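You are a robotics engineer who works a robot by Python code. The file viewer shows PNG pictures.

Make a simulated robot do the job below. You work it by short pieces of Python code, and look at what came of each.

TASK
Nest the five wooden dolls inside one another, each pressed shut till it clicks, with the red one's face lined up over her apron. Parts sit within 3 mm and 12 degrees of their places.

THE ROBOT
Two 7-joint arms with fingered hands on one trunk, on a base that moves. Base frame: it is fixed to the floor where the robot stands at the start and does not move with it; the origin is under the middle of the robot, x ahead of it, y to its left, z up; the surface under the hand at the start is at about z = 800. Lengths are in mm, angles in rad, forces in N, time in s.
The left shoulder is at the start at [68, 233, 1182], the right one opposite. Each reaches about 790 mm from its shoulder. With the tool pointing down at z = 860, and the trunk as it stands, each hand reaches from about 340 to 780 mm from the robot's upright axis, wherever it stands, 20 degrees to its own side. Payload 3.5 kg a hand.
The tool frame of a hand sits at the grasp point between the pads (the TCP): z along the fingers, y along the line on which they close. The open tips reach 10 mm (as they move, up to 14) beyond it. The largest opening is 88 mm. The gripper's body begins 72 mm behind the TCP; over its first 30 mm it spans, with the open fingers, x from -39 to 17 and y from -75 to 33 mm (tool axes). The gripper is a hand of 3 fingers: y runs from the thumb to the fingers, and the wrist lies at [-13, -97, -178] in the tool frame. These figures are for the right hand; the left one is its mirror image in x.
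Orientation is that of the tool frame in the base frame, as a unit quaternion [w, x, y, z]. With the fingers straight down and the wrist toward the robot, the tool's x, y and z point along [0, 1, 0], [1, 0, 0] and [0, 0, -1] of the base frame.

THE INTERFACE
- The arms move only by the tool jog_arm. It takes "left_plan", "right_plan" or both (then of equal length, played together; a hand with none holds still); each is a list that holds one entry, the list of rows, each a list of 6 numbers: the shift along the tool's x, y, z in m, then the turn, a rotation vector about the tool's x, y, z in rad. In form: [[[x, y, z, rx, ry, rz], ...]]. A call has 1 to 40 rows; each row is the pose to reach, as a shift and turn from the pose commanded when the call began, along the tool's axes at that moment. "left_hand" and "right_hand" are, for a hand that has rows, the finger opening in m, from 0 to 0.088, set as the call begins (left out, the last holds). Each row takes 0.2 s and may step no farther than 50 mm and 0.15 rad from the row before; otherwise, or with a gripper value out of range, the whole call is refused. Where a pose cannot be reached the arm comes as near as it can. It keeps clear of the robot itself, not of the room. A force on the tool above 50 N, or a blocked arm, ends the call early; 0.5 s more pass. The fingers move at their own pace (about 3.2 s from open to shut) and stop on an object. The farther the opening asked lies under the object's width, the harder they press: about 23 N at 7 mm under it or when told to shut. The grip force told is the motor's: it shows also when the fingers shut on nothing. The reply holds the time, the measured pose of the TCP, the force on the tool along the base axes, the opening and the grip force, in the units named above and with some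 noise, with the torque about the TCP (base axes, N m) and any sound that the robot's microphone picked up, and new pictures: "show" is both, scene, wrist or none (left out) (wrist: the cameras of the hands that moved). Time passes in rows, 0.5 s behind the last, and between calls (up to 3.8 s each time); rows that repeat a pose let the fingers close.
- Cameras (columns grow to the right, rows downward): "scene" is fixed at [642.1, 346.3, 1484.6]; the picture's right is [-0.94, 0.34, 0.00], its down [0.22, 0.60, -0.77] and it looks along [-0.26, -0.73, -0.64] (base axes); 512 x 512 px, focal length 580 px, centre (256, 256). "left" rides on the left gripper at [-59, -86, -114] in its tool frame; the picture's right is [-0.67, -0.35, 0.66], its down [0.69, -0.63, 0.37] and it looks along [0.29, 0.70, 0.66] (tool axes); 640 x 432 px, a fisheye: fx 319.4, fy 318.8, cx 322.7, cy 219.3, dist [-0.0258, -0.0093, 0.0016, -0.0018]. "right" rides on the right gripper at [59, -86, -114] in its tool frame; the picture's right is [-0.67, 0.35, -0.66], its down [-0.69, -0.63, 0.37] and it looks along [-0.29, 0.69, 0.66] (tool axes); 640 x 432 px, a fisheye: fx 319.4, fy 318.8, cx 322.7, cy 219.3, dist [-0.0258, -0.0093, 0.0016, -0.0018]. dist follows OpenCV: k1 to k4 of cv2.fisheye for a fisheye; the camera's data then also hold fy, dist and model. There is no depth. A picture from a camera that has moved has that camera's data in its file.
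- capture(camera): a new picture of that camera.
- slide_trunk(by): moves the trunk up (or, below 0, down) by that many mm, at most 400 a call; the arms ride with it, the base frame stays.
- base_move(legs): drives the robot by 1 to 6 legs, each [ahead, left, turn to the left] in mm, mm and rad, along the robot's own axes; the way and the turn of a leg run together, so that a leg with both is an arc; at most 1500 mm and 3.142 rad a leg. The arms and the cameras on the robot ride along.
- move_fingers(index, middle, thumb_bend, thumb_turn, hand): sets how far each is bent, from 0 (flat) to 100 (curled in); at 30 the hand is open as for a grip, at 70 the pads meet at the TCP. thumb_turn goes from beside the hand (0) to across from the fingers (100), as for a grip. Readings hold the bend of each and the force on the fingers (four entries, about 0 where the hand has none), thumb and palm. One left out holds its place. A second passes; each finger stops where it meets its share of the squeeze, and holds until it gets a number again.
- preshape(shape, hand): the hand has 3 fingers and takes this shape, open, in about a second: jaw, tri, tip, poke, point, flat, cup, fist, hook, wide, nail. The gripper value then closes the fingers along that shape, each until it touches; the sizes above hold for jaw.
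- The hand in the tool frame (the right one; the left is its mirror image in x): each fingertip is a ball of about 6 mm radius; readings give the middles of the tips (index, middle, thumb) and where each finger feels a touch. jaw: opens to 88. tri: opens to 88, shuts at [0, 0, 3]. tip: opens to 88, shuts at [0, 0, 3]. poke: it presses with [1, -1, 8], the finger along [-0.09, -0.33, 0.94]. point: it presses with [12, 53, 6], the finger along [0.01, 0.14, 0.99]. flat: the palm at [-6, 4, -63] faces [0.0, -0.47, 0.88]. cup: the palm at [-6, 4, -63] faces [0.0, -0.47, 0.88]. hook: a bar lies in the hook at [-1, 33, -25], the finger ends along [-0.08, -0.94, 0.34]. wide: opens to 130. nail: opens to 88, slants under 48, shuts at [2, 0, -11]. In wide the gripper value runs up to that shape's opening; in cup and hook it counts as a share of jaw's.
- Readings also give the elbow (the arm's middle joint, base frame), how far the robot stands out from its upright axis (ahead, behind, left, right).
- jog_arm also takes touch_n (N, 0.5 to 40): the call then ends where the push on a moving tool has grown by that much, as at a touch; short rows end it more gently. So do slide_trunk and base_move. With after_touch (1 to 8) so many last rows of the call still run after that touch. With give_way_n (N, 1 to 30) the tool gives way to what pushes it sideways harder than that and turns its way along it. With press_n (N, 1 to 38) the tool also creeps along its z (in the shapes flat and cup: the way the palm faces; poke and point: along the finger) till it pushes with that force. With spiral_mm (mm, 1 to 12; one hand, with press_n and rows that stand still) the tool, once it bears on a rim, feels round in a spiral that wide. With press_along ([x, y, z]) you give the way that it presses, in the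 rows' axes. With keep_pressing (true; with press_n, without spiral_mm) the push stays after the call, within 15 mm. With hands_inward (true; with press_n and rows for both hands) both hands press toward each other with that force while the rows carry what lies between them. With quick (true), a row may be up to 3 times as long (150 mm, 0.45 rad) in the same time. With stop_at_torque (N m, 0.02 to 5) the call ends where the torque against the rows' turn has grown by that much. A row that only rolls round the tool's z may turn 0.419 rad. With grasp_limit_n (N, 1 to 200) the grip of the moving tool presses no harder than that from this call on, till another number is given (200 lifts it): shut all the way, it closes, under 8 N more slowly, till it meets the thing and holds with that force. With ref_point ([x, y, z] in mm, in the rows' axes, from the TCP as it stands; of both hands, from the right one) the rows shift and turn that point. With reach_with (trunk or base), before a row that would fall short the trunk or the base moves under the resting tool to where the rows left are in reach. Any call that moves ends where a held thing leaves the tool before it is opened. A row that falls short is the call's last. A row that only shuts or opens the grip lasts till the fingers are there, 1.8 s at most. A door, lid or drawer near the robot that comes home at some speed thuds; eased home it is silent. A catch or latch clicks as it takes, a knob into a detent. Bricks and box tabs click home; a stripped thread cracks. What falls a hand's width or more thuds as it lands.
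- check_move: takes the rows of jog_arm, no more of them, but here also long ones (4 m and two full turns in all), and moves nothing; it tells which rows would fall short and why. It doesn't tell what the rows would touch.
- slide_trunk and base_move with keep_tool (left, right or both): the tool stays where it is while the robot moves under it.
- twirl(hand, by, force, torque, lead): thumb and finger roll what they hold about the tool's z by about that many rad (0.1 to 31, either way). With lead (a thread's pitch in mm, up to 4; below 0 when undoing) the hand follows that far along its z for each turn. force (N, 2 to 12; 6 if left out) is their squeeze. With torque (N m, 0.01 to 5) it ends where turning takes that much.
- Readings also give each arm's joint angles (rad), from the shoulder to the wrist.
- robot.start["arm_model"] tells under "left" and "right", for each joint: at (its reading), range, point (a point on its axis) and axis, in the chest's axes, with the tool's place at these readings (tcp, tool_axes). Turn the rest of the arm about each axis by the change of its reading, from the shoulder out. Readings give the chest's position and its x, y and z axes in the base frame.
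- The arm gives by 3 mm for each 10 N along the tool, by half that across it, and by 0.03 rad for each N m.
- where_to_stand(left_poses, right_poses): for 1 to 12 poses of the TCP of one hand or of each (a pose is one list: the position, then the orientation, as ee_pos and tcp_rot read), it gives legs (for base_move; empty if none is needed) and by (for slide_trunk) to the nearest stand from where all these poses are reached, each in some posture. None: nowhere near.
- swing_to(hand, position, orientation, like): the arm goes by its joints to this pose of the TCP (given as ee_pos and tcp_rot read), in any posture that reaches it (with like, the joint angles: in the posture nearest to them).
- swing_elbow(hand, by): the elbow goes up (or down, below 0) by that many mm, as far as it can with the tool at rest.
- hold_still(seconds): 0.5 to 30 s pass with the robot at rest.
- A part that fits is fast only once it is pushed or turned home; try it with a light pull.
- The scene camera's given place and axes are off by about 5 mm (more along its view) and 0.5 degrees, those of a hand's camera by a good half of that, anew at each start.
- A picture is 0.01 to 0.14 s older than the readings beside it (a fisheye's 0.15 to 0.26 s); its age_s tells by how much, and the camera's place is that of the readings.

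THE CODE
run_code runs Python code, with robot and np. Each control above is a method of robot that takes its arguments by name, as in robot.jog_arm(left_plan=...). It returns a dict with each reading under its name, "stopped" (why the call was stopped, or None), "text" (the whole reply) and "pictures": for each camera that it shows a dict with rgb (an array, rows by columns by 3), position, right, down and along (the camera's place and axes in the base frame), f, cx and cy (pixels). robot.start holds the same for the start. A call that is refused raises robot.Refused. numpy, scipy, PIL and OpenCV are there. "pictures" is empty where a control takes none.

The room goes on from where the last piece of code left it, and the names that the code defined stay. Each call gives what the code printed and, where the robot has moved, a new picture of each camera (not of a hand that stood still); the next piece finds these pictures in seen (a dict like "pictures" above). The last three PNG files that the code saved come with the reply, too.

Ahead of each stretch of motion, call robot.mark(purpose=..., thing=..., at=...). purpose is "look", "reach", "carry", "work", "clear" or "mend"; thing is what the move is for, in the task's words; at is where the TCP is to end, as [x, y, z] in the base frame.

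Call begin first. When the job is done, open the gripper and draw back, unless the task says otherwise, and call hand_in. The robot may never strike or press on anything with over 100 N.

Request:
begin()

```text
The code runs in /workdir/runs/start0.
time: 0.0
left_ee_pos: [467.6, 17.2, 1095.3]
left_tcp_rot: [-0.001, 0.707, 0.708, -0.001]
left_wrist_force: [-0.1, -0.5, 1.0]
left_moment: [0.01, 0.01, 0.0]
left_opening: 87.6
left_gripper_force: 0.0
left_shape: jaw
left_bend: [30.0, 30.0, 30.0, 97.0]
left_finger forces: [0.0, 0.1, 0.0, 0.0, 0.0, 0.1]
left_fingertips: [[-5.1, 49.3, 1.6], [8.8, 49.7, 3.3], [-0.1, -50.2, 1.6]]
left_joint angles: [1.801, 0.763, -1.19, 1.969, 1.852, -2.005, 2.234]
left_elbow: [349.5, 317.9, 1249.9]
right_ee_pos: [370.9, -399.1, 1021.8]
right_tcp_rot: [-0.001, 0.708, 0.706, 0.001]
right_wrist_force: [0.1, 0.7, -0.3]
right_moment: [-0.05, 0.01, 0.03]
right_opening: 87.8
right_gripper_force: 0.0
right_shape: jaw
right_bend: [30.0, 30.0, 30.0, 97.0]
right_finger forces: [0.1, 0.0, 0.0, 0.0, 0.1, 0.0]
right_fingertips: [[5.5, 48.8, 2.2], [-8.8, 50.7, 3.8], [0.1, -49.7, 1.5]]
right_joint angles: [0.234, 2.531, -0.585, 2.344, 1.471, -0.178, 1.0]
right_elbow: [62.3, -426.3, 1400.7]
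trunk travel left (down, up): [-241.0, 213.0]
robot x, y, heading: [-0.0, -0.8, -0.002]
stands out: [531.0, 230.0, 370.0, 499.0]
chest position: [8.7, -1.1, 1164.5]
chest axes: [[0.9924, 0.0001, -0.1234], [0.0, 1.0, 0.0011], [0.1234, -0.0011, 0.9924]]
at 0 s; pictures: scene, right, left
```

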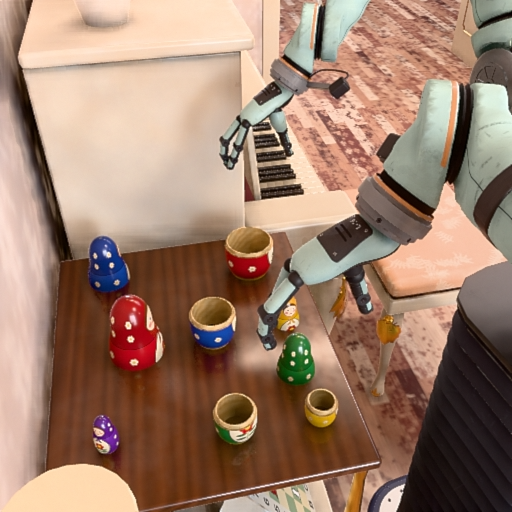

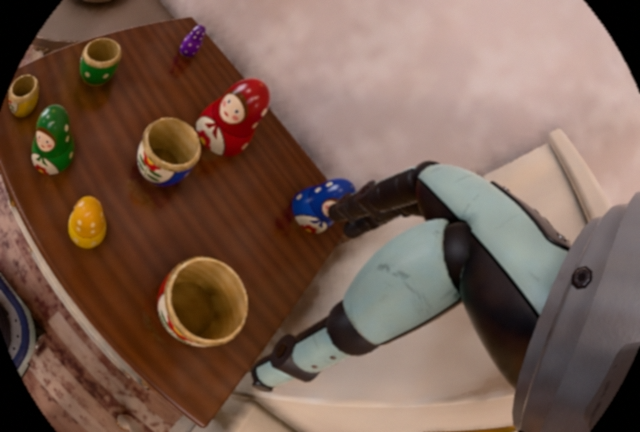

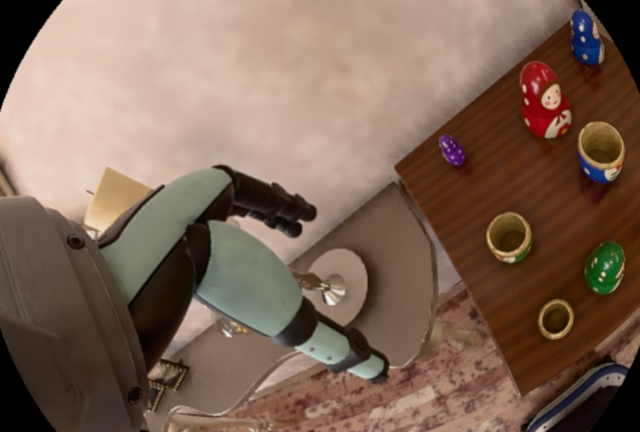

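```python
import numpy as np, cv2
from PIL import Image
print(robot.start.keys())
for k,p in robot.start['pictures'].items():
    print(k,{a:(b if a!='rgb' else b.shape) for a,b in p.items()})
print(robot.start['arm_model'])
P0=robot.start['pictures']
def crop(p,box,s,name):
    im=Image.fromarray(p['rgb'] if isinstance(p,dict) else p).crop(box)
    im=im.resize((im.width*s,im.height*s),Image.BICUBIC); im.save(name)
crop(P0['scene'],(60,200,360,480),4,'a.png')
crop(P0['right'],(0,0,380,400),3,'b.png')
crop(P0['left'],(400,0,640,360),3,'c.png')
```

```text
dict_keys(['stopped', 'text', 'time', 'left_ee_pos', 'left_tcp_rot', 'left_wrist_force', 'left_moment', 'left_opening', 'left_gripper_force', 'left_shape', 'left_bend', 'left_finger forces', 'left_fingertips', 'left_joint angles', 'left_elbow', 'right_ee_pos', 'right_tcp_rot', 'right_wrist_force', 'right_moment', 'right_opening', 'right_gripper_force', 'right_shape', 'right_bend', 'right_finger forces', 'right_fingertips', 'right_joint angles', 'right_elbow', 'trunk travel left (down, up)', 'robot x, y, heading', 'stands out', 'chest position', 'chest axes', 'pictures', 'arm_model'])
scene {'position': array([ 642.1,  346.3, 1484.6]), 'right': array([-0.9395,  0.3425,  0.    ]), 'down': array([ 0.2176,  0.597 , -0.7722]), 'along': array([-0.2645, -0.7255, -0.6354]), 'f': 579.6, 'cx': 256.0, 'cy': 256.0, 'age_s': 0.092, 'rgb': (512, 512, 3)}
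right {'position': array([ 284.7, -339. , 1136.1]), 'right': array([ 0.3478, -0.6708,  0.655 ]), 'down': array([-0.6306, -0.6844, -0.366 ]), 'along': array([ 0.6939, -0.2858, -0.661 ]), 'f': 319.4, 'cx': 322.7, 'cy': 219.3, 'fy': 318.8, 'dist': array([-0.0258, -0.0093,  0.0016, -0.0018]), 'model': 'fisheye', 'age_s': 0.207, 'rgb': (432, 640, 3)}
left {'position': array([ 381.8,  -41.2, 1210.3]), 'right': array([-0.3474, -0.6706, -0.6554]), 'down': array([-0.631 ,  0.6843, -0.3655]), 'along': array([ 0.6936,  0.2866, -0.6609]), 'f': 319.4, 'cx': 322.7, 'cy': 219.3, 'fy': 318.8, 'dist': array([-0.0258, -0.0093,  0.0016, -0.0018]), 'model': 'fisheye', 'age_s': 0.2, 'rgb': (432, 640, 3)}
{'left': {'at': [1.80188, 0.76323, -1.19014, 1.96891, 1.85232, -2.00591, 2.23437], 'range': [[-1.15192, 2.96706], [-0.40143, 2.56563], [-2.56563, 2.56563], [0.03491, 2.51327], [-2.86234, 2.86234], [-2.86234, 2.86234], [-3.00197, 3.00197]], 'point': [[37.1, 174.2, 0.8], [56.4, 234.4, 24.1], [135.0, 267.5, 53.9], [327.6, 318.0, 128.9], [350.3, 226.1, 144.4], [341.7, 32.1, 154.1], [380.0, 32.1, 114.6]], 'axis': [[0.0006, -0.9557, -0.2945], [-0.2314, -0.2866, 0.9297], [-0.8701, -0.3665, -0.3296], [0.3765, -0.0628, -0.9243], [0.0442, 0.9978, -0.0498], [-0.8382, 0.5326, -0.1174], [-0.6968, 0.0006, 0.7173]], 'slides': [False, False, False, False, False, False, False], 'tcp': [460.0, 19.3, -10.2], 'tool_axes': [[-0.0008, 1.0, -0.0016], [0.9922, 0.0009, 0.1248], [0.1248, -0.0015, -0.9922]]}, 'right': {'at': [0.23335, 2.53125, -0.58469, 2.34468, 1.47149, -0.17733, 1.00077], 'range': [[-1.15192, 2.96706], [-0.40143, 2.56563], [-2.56563, 2.56563], [0.03491, 2.51327], [-2.86234, 2.86234], [-2.86234, 2.86234], [-3.00197, 3.00197]], 'point': [[37.0, -171.8, 1.1], [41.6, -239.0, 1.7], [28.6, -291.1, 74.3],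 [24.6, -424.1, 240.4], [109.0, -432.7, 195.4], [255.3, -408.8, 69.8], [293.7, -408.9, 30.4]], 'axis': [[-0.0008, -0.955, 0.2965], [-0.9724, -0.0684, -0.2232], [-0.1439, -0.5772, 0.8038], [0.3834, 0.7163, 0.583], [0.753, 0.123, -0.6464], [0.8703, -0.4688, 0.1509], [0.6979, -0.0019, -0.7162]], 'slides': [False, False, False, False, False, False, False], 'tcp': [373.9, -396.5, -94.4], 'tool_axes': [[0.0019, 1.0, -0.0008], [0.992, -0.0017, 0.1263], [0.1263, -0.0011, -0.992]]}}
at 0 s; pictures: a.png, b.png, c.png
```

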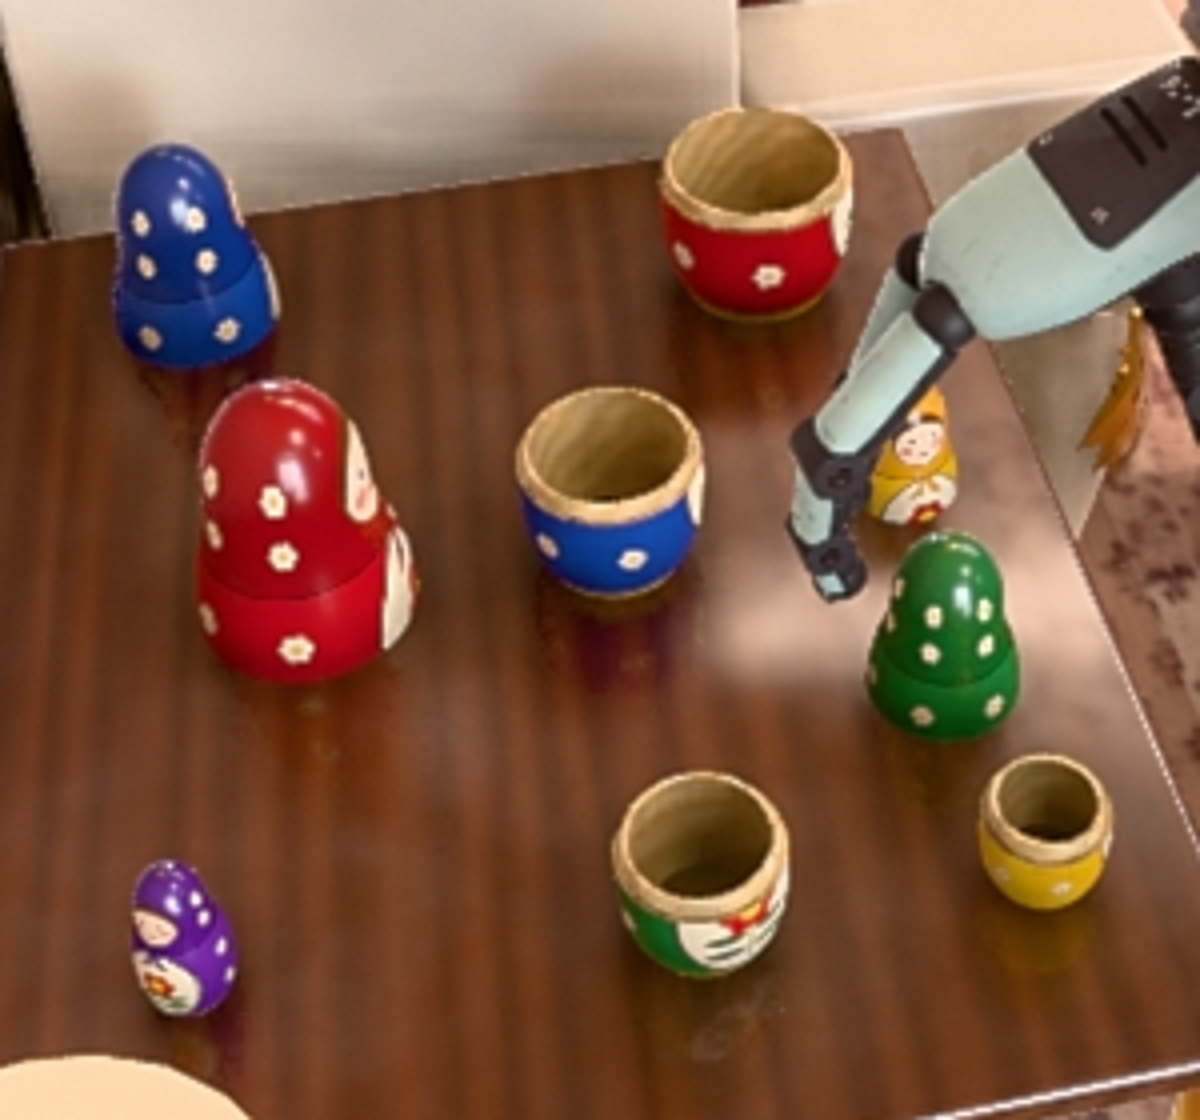

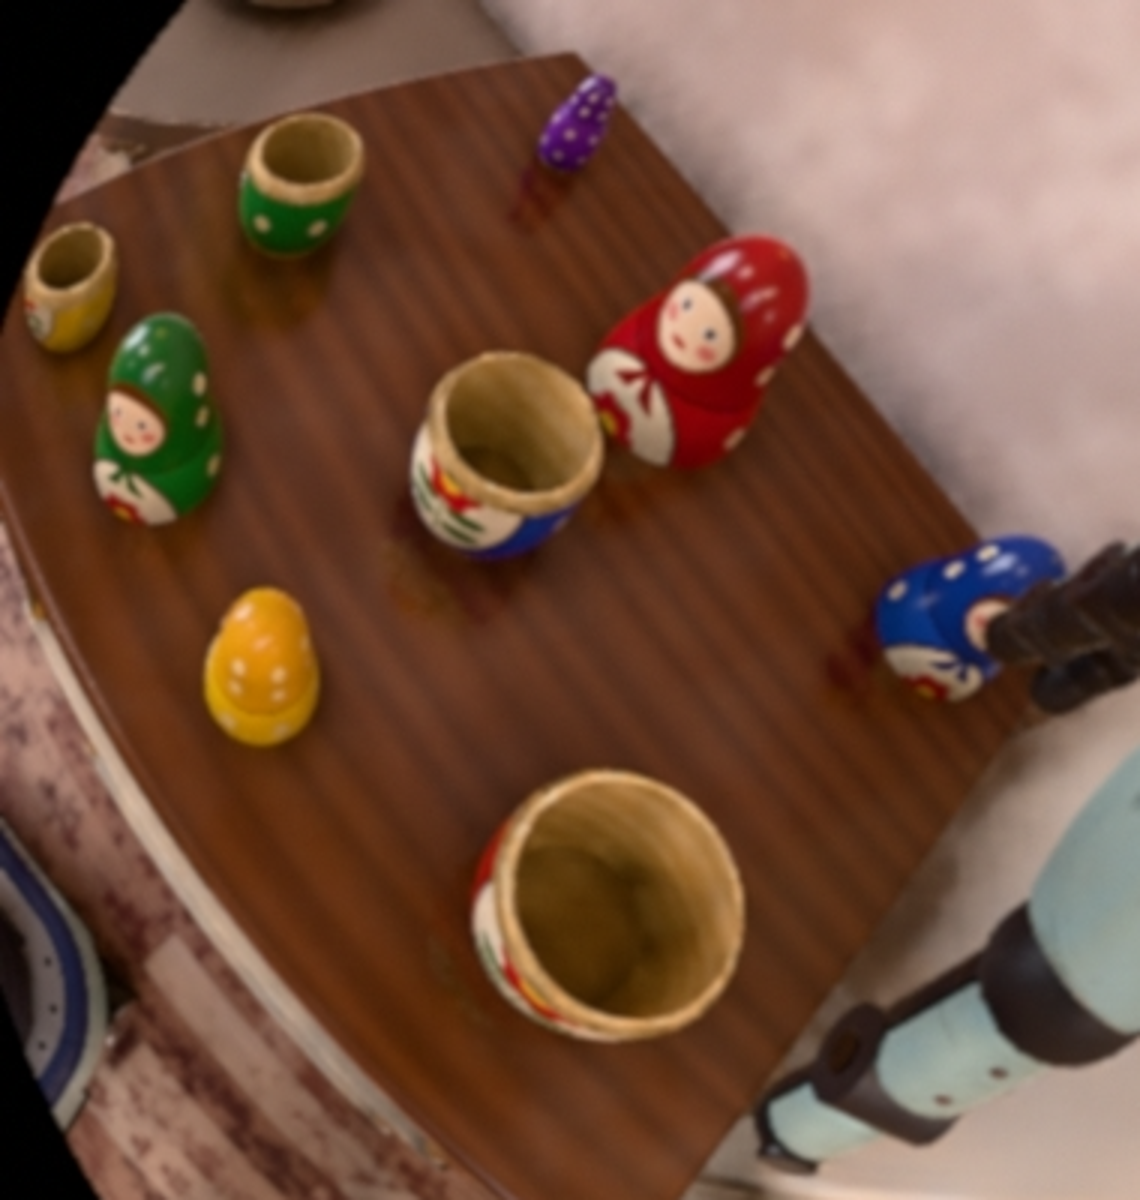

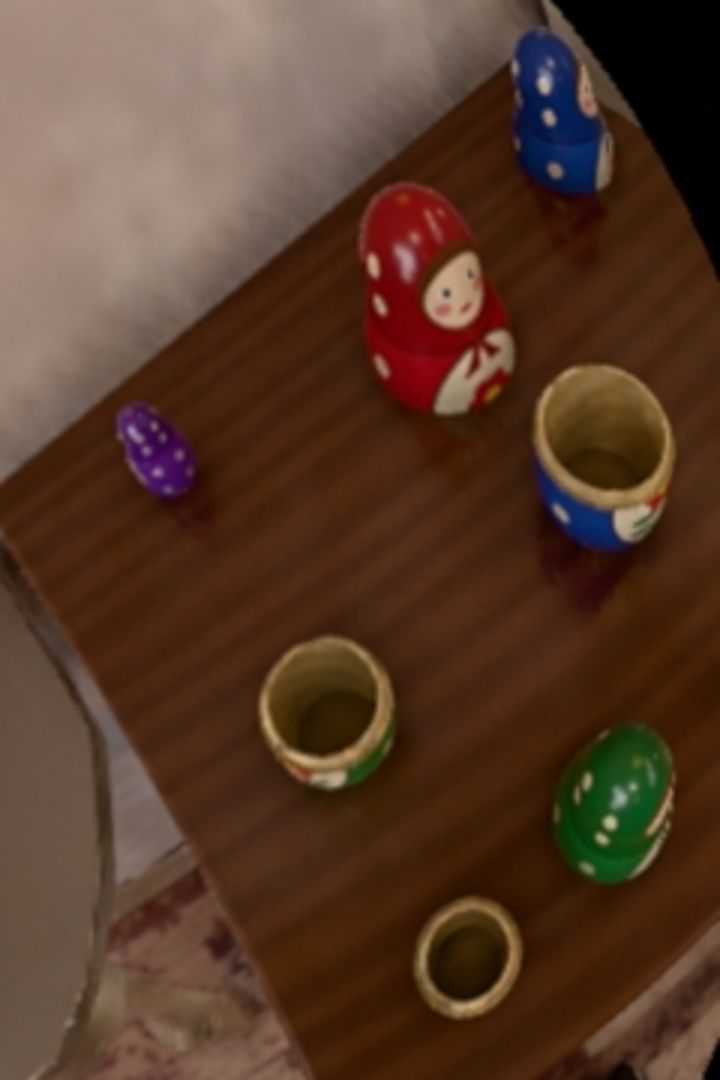

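```python
from scipy.spatial.transform import Rotation as Rot
from scipy.optimize import least_squares
def camR(p): return np.array([p['right'],p['down'],p['along']],float)
def proj(p,X):
    X=np.atleast_2d(np.asarray(X,float)); c=(X-np.asarray(p['position']))@camR(p).T
    if p.get('model')=='fisheye':
        r=np.hypot(c[:,0],c[:,1]); th=np.arctan2(r,c[:,2]); k=p['dist']
        td=th*(1+k[0]*th**2+k[1]*th**4+k[2]*th**6+k[3]*th**8); s=td/np.maximum(r,1e-9)
        return np.c_[p['cx']+p['f']*c[:,0]*s,p['cy']+p['fy']*c[:,1]*s]
    return np.c_[p['cx']+p['f']*c[:,0]/c[:,2],p['cy']+p['f']*c[:,1]/c[:,2]]
def ray(p,uv):
    uv=np.atleast_2d(np.asarray(uv,float))
    x=(uv[:,0]-p['cx'])/p['f']; y=(uv[:,1]-p['cy'])/p.get('fy',p['f'])
    if p.get('model')=='fisheye':
        td=np.hypot(x,y); th=td.copy(); k=p['dist']
        for i in range(20): th=td/(1+k[0]*th**2+k[1]*th**4+k[2]*th**6+k[3]*th**8)
        s=np.sin(th)/np.maximum(td,1e-9); d=np.c_[x*s,y*s,np.cos(th)]
    else: d=np.c_[x,y,np.ones_like(x)]
    d=d@camR(p); return d/np.linalg.norm(d,axis=1,keepdims=True)
def onz(p,uv,z):
    d=ray(p,uv); o=np.asarray(p['position']); return o+d*((z-o[2])/d[:,2])[:,None]
def tri(obs):
    A=np.zeros((3,3)); b=np.zeros(3)
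    for p,uv in obs:
        d=ray(p,uv)[0]; M=np.eye(3)-np.outer(d,d); A+=M; b+=M@np.asarray(p['position'])
    X=np.linalg.solve(A,b)
    return X,[np.round(proj(p,X)[0]-uv,1) for p,uv in obs]
def grab(cam,n=4):
    ps=[robot.capture(camera=cam) for i in range(n)]
    global lastcap; lastcap=ps[-1]
    ps=[q['pictures'][cam] for q in ps]
    p=dict(ps[-1]); p['rgb']=np.mean([q['rgb'].astype(float) for q in ps],0).round().astype(np.uint8)
    for k in ('position','right','down','along'): p[k]=np.mean([q[k] for q in ps],0)
    return p
S0=grab('scene');R0=grab('right');L0=grab('left')
print(lastcap['text'])
np.set_printoptions(precision=2,suppress=True,linewidth=150)
s=lambda x,y:np.array([60+x/4-.5,200+y/4-.5]); r=lambda x,y:np.array([x/3-.5,y/3-.5]); l=lambda x,y:np.array([400+x/3-.5,y/3-.5])
for n,o in dict(redB=[(S0,s(757,163)),(R0,r(620,900))],blueB=[(S0,s(610,449)),(R0,r(515,428)),(L0,l(604,431))],greenB=[(S0,s(702,839)),(R0,r(307,153)),(L0,l(327,700))],yelB=[(S0,s(1047,803)),(R0,r(72,258)),(L0,l(467,957))]).items():
    print(n,*tri(o))
print('corner',tri([(S0,s(902,128)),(R0,np.array([203,427]))]))
print('corner',tri([(S0,np.array([380,461])),(L0,np.array([521,395]))]))
crop(S0,(60,200,360,480),4,'a.png')
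```

```text
taken
redB [ 384.78 -393.    874.78] [array([0.6, 0.3]), array([ 1.2, -0.3])]
blueB [ 495.33 -257.78  859.64] [array([-1.8,  3.9]), array([ 0.2, -4. ]), array([ 5.7, -1.3])]
greenB [515.62 -86.86 852.42] [array([-1.8,  3. ]), array([ 0.1, -3.2]), array([ 5.3, -0.3])]
yelB [402.23 -66.34 843.37] [array([-2. ,  3.7]), array([-0.1, -3.7]), array([ 6. , -0.3])]
corner (array([ 284.42, -474.12,  811.13]), [array([-0.5, -0.2]), array([-0.8,  0.3])])
corner (array([358.92,  21.26, 817.28]), [array([-1.9, -0.2]), array([-0.1,  2. ])])
at 0 s; pictures: a.png
```

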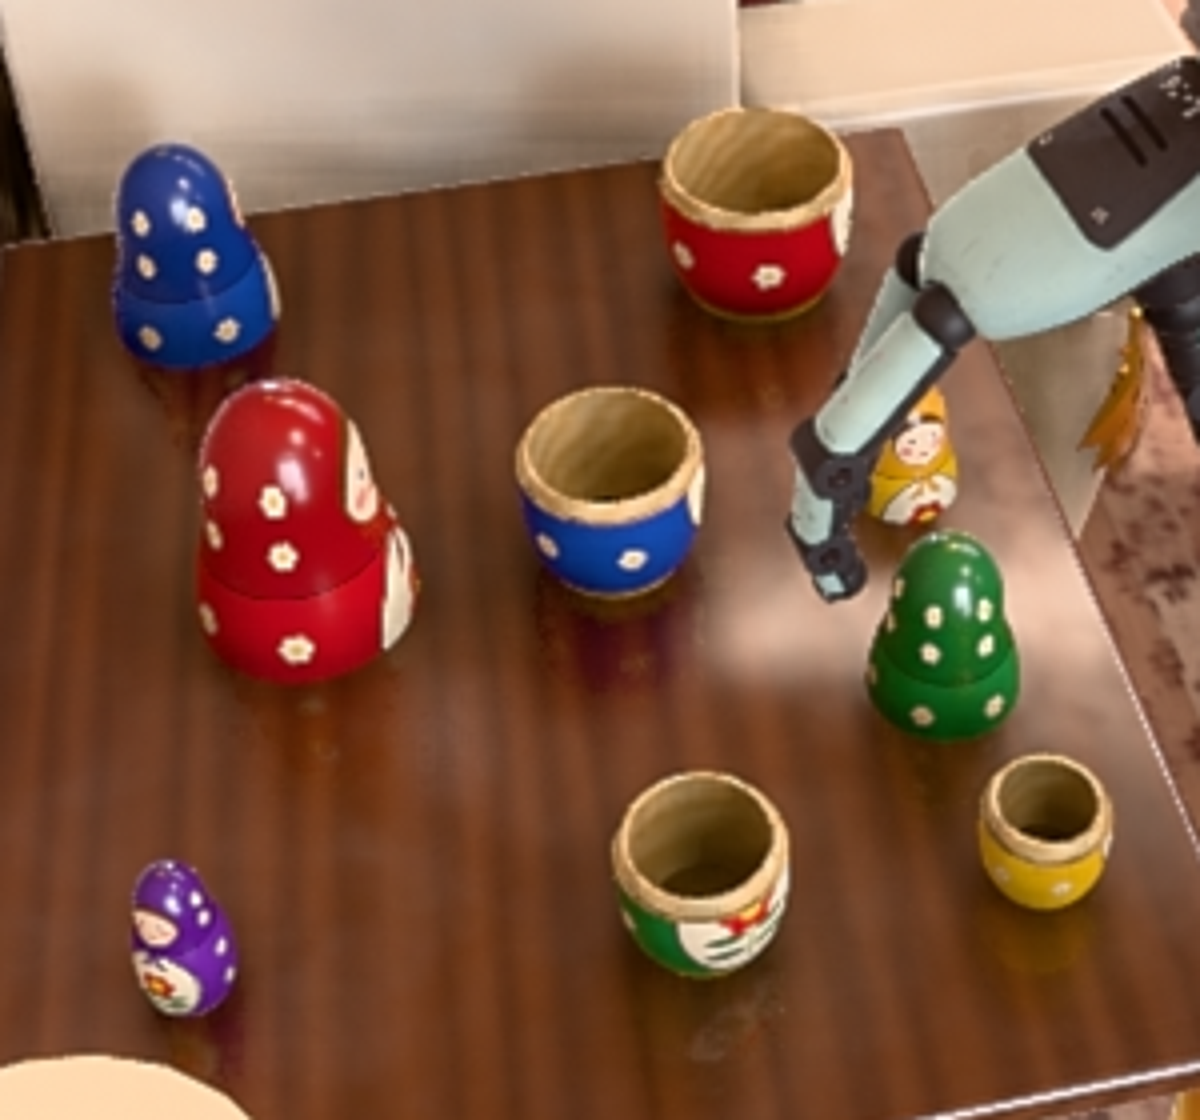

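```python
from PIL import ImageDraw
def Rq(q): return Rot.from_quat([q[1],q[2],q[3],q[0]]).as_matrix()
def tips(st,h): return np.array(st[h+'_ee_pos'])+np.array(st[h+'_fingertips'])@Rq(st[h+'_tcp_rot']).T
def view(p,box,s,name=None,pts=None,curves=None,gain=1.0,grid=0,uv=None):
    a=np.clip(255*(p['rgb']/255.)**(1/gain),0,255).astype(np.uint8)
    im=Image.fromarray(a).crop(box); im=im.resize((im.width*s,im.height*s),Image.BICUBIC); d=ImageDraw.Draw(im)
    T=lambda u:(np.asarray(u)+.5-np.array(box[:2]))*s
    if grid:
        for x in range(-(-box[0]//grid)*grid,box[2],grid):
            X=T([x,0])[0]; d.line([X,0,X,8],fill=(0,255,255)); d.text((X+2,8),str(x),fill=(0,255,255))
            for y in range(-(-box[1]//grid)*grid,box[3],grid):
                Y=T([0,y])[1]; d.point([X,Y],fill=(0,255,255))
        for y in range(-(-box[1]//grid)*grid,box[3],grid):
            Y=T([0,y])[1]; d.line([0,Y,8,Y],fill=(0,255,255)); d.text((10,Y-5),str(y),fill=(0,255,255))
    if pts is not None:
        for u in T(proj(p,pts)): d.ellipse([u[0]-2,u[1]-2,u[0]+2,u[1]+2],fill=(0,255,0))
    if uv is not None:
        for u in T(uv): d.ellipse([u[0]-1,u[1]-1,u[0]+1,u[1]+1],fill=(255,0,255))
    for c in curves or []:
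        d.line([tuple(u) for u in T(proj(p,c))],fill=(0,255,255))
    if name: im.save(name)
    return im
def ball(p,c,r):
    v=c-np.asarray(p['position']); v/=np.linalg.norm(v); a=np.cross(v,[0,0,1.]);a/=np.linalg.norm(a);b=np.cross(v,a)
    t=np.linspace(0,2*np.pi,40)[:,None]; return c+r*(a*np.cos(t)+b*np.sin(t))
def hcat(ims,name):
    W=sum(i.width for i in ims);H=max(i.height for i in ims);o=Image.new('RGB',(W,H));x=0
    for i in ims:o.paste(i,(x,0));x+=i.width
    if name:o.save(name)
    return o
def vcat(ims,name):
    W=max(i.width for i in ims);H=sum(i.height for i in ims);o=Image.new('RGB',(W,H));y=0
    for i in ims:o.paste(i,(0,y));y+=i.height
    if name:o.save(name)
    return o
st=robot.start
tl,tr=tips(st,'left'),tips(st,'right')
vcat([view(S0,(205,115,310,180),8,pts=tr,curves=[ball(S0,c,6) for c in tr],grid=10),view(S0,(245,285,385,360),8,pts=tl,curves=[ball(S0,c,6) for c in tl],grid=10)],'a.png')
hcat([view(R0,(310,180,390,260),7,pts=tr,curves=[ball(R0,c,6) for c in tr],gain=1.6,grid=10),view(R0,(230,330,310,410),7,pts=tr,curves=[ball(R0,c,6) for c in tr],gain=1.6,grid=10)],'b.png')
hcat([view(L0,(255,180,335,260),7,pts=tl,curves=[ball(L0,c,6) for c in tl],gain=1.6,grid=10),view(L0,(330,320,410,400),7,pts=tl,curves=[ball(L0,c,6) for c in tl],gain=1.6,grid=10)],'c.png')
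```

```text
at 0 s; pictures: a.png, b.png, c.png
```

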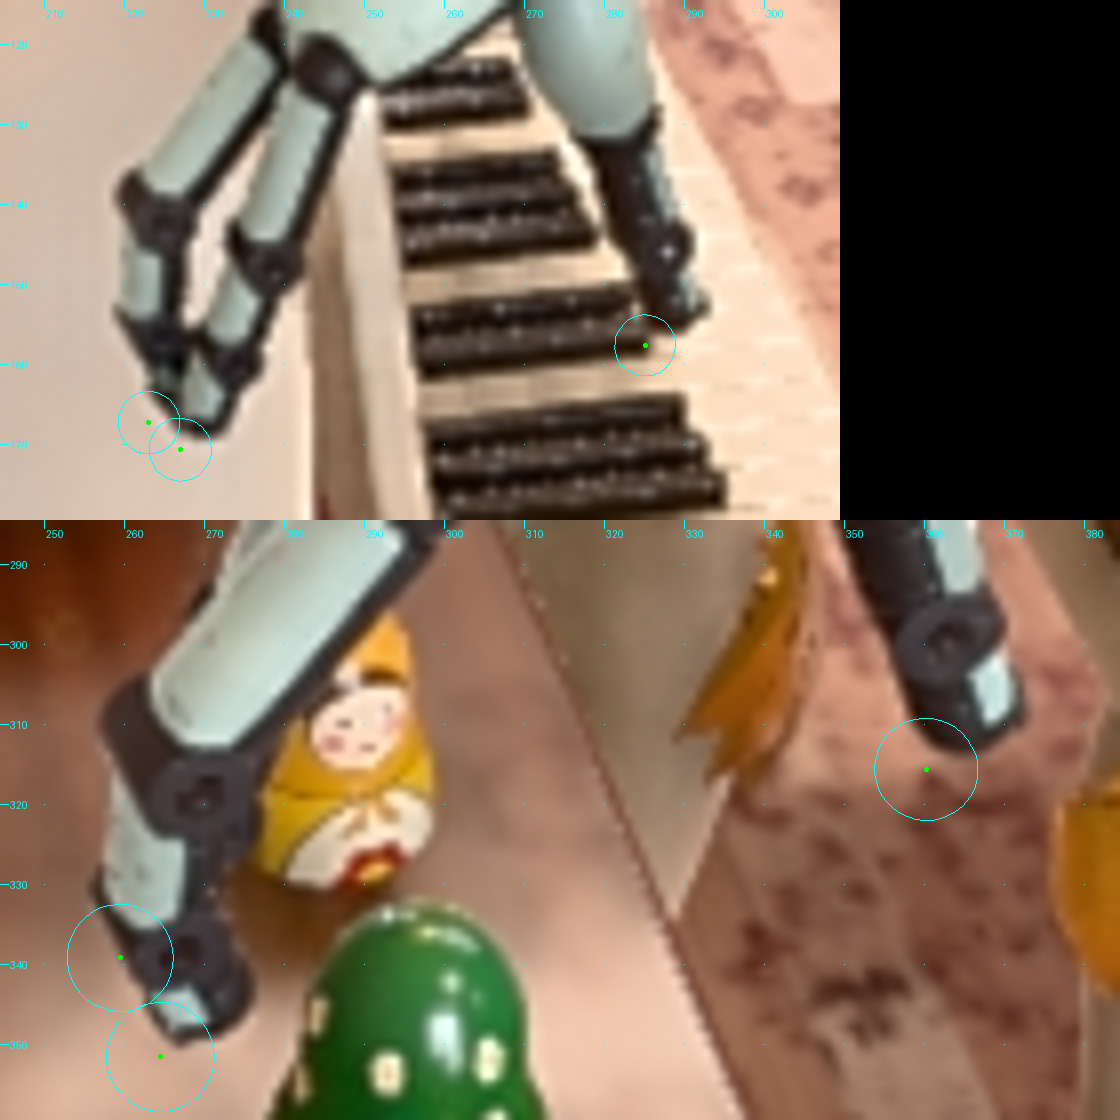

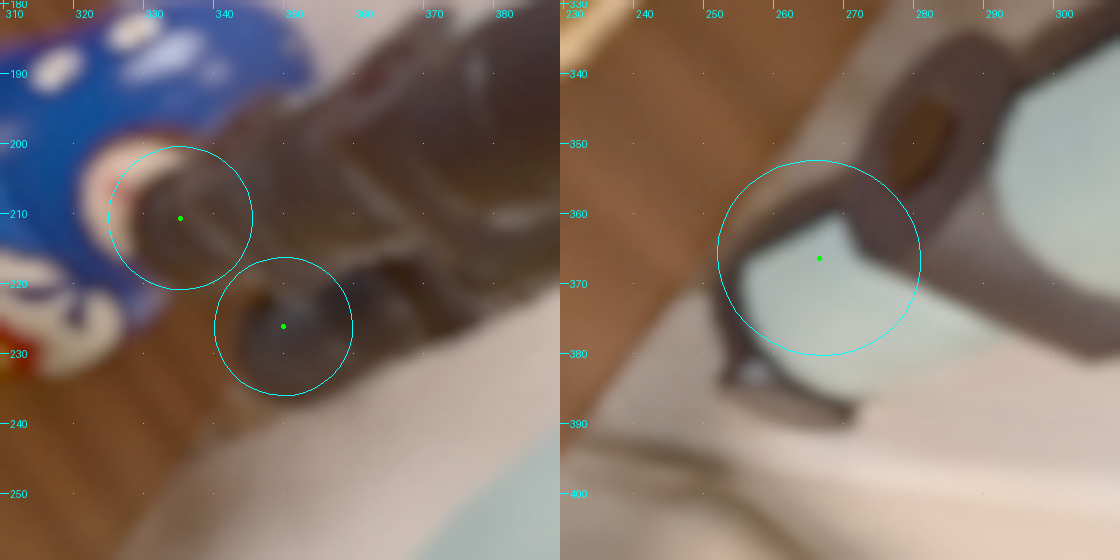

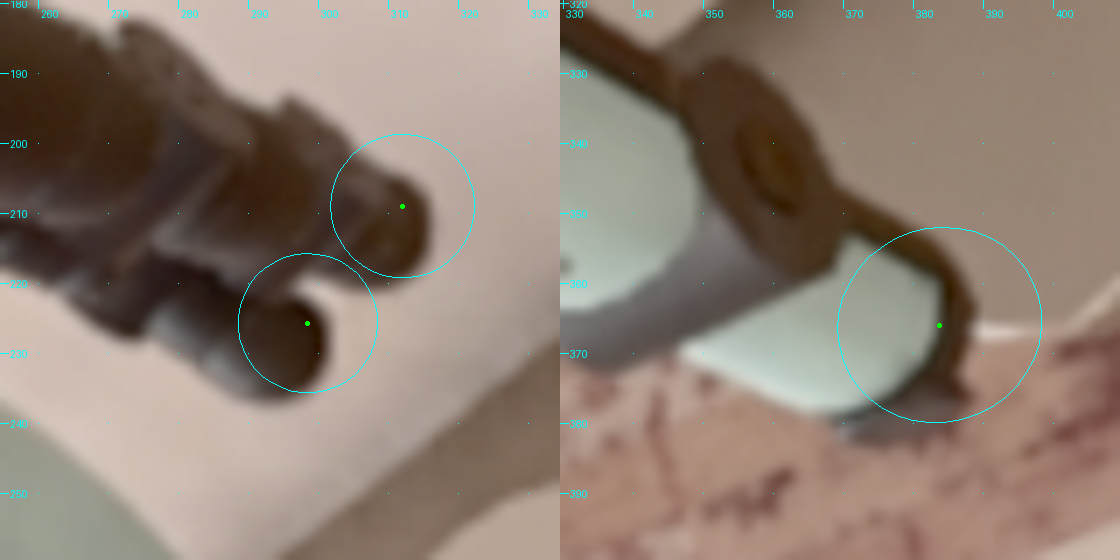

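```python
def around(p,X,half,s,**k):
    u=proj(p,X)[0].round().astype(int); return view(p,(u[0]-half,u[1]-half,u[0]+half,u[1]+half),s,**k)
B0=dict(red=[384.8,-393,874.8],blue=[495.3,-257.8,859.6],green=[515.6,-86.9,852.4],yel=[402.2,-66.3,843.4])
vcat([hcat([around(S0,np.array(B0[n])-[0,0,15],35,9,grid=10) for n in ns],None) for ns in (('red','blue'),('green','yel'))],'a.png')
vcat([hcat([around(R0,np.array(B0[n])-[0,0,15],52 if n=='red' else 39,6 if n=='red' else 8,grid=10,gain=1.3) for n in ns],None) for ns in (('red','blue'),('green','yel'))],'b.png')
hcat([around(L0,np.array(B0[n])-[0,0,15],36,7,grid=10,gain=1.3) for n in ('blue','green','yel')],'c.png')
```

```text
at 0 s; pictures: a.png, b.png, c.png
```

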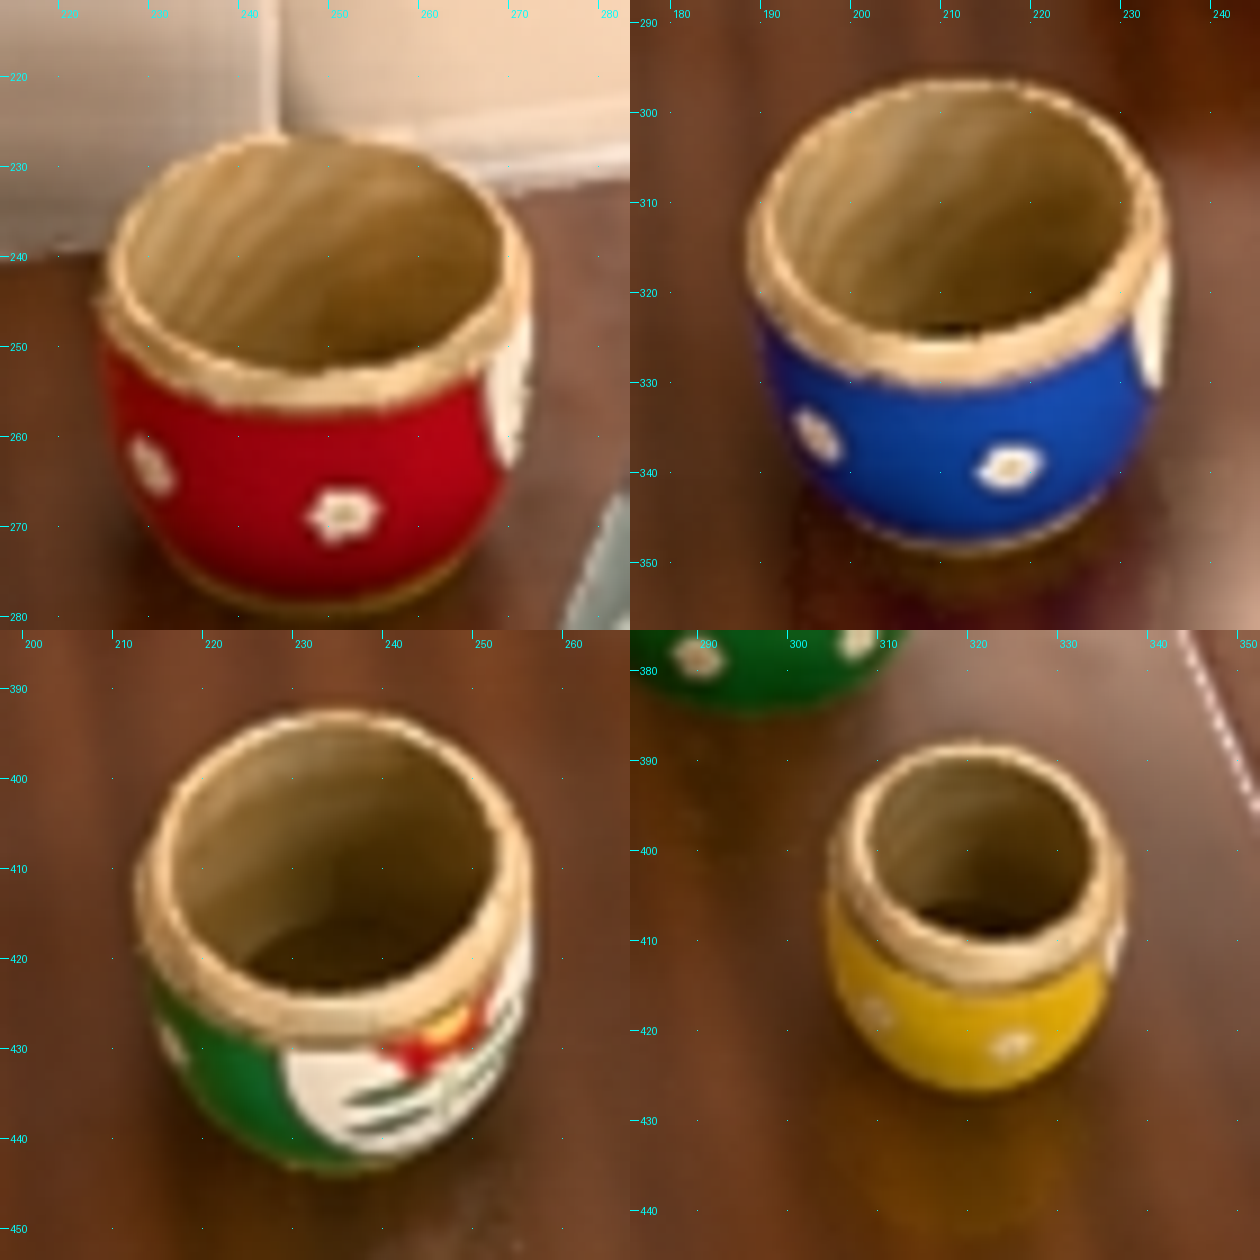

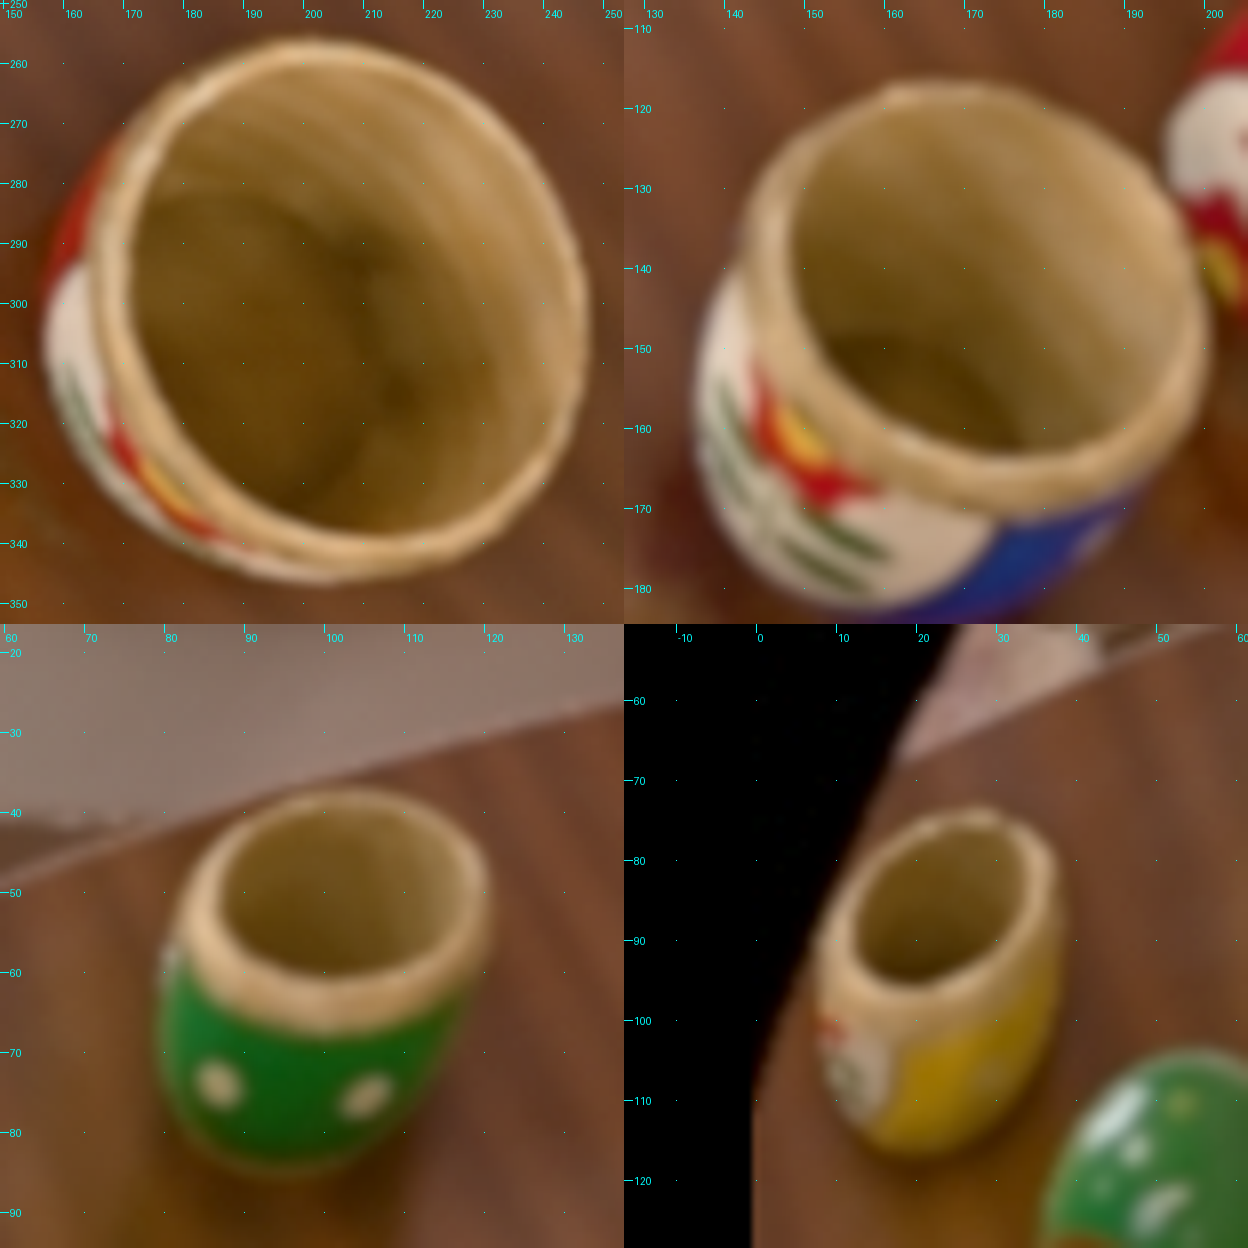

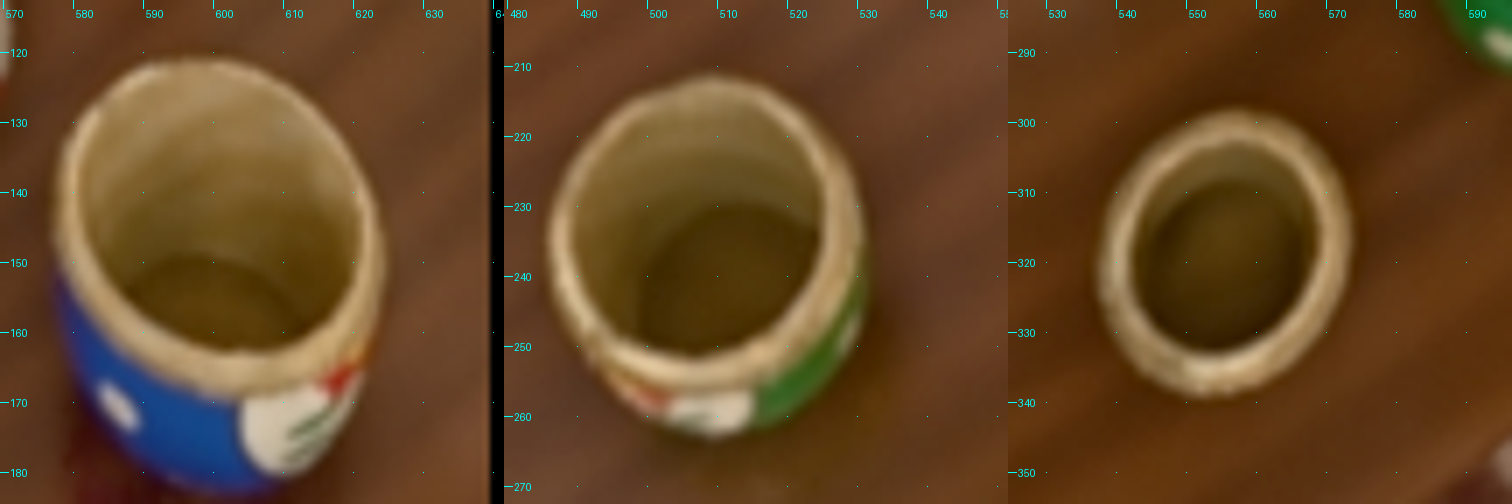

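```python
T0={}
for n,o in dict(red=[(S0,s(290,520)),(R0,r(700,350)),(L0,l(432,300))],blue=[(S0,s(185,255)),(R0,r(970,610)),(L0,l(556,115))],green=[(S0,s(946,635)),(R0,r(160,420)),(L0,l(618,803))],yel=[(S0,s(912,455)),(R0,r(262,665))],pur=[(S0,s(180,938)),(R0,r(580,122)),(L0,l(155,450))]).items():
    T0[n],e=tri(o); print(n,T0[n],e)
vcat([hcat([around(S0,T0[n],42,7,grid=10) for n in ('red','blue')],None),hcat([around(S0,T0[n],30,7,grid=10) for n in ('green','yel','pur')],None)],'a.png')
vcat([hcat([around(R0,T0[n],45,7,grid=10,gain=1.3) for n in ('red','blue')],None),hcat([around(R0,T0[n],h,7,grid=10,gain=1.3) for n,h in (('green',40),('yel',30),('pur',22))],None)],'b.png')
vcat([hcat([around(L0,T0[n],45,7,grid=10,gain=1.3) for n in ('red','blue')],None),hcat([around(L0,T0[n],h,7,grid=10,gain=1.3) for n,h in (('green',35),('pur',25))],None)],'c.png')
```

```text
red [ 612.77 -274.66  844.62] [array([-0.1,  5. ]), array([ 1.1, -3.3]), array([ 4.6, -2.6])]
blue [ 627.8  -453.27  837.07] [array([-1.4,  4.1]), array([-0.1, -3. ]), array([ 4.1, -2.1])]
green [ 400.83 -153.31  829.7 ] [array([-1.8,  4.4]), array([-1.1, -3.9]), array([ 6.3, -2.2])]
yel [ 371.42 -255.85  824.8 ] [array([-1.5, -0.3]), array([-2.1,  0.6])]
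pur [ 680.31 -120.51  834.52] [array([-1.5,  3. ]), array([-0.4, -2.6]), array([ 4.2, -1.4])]
at 0 s; pictures: a.png, b.png, c.png
```

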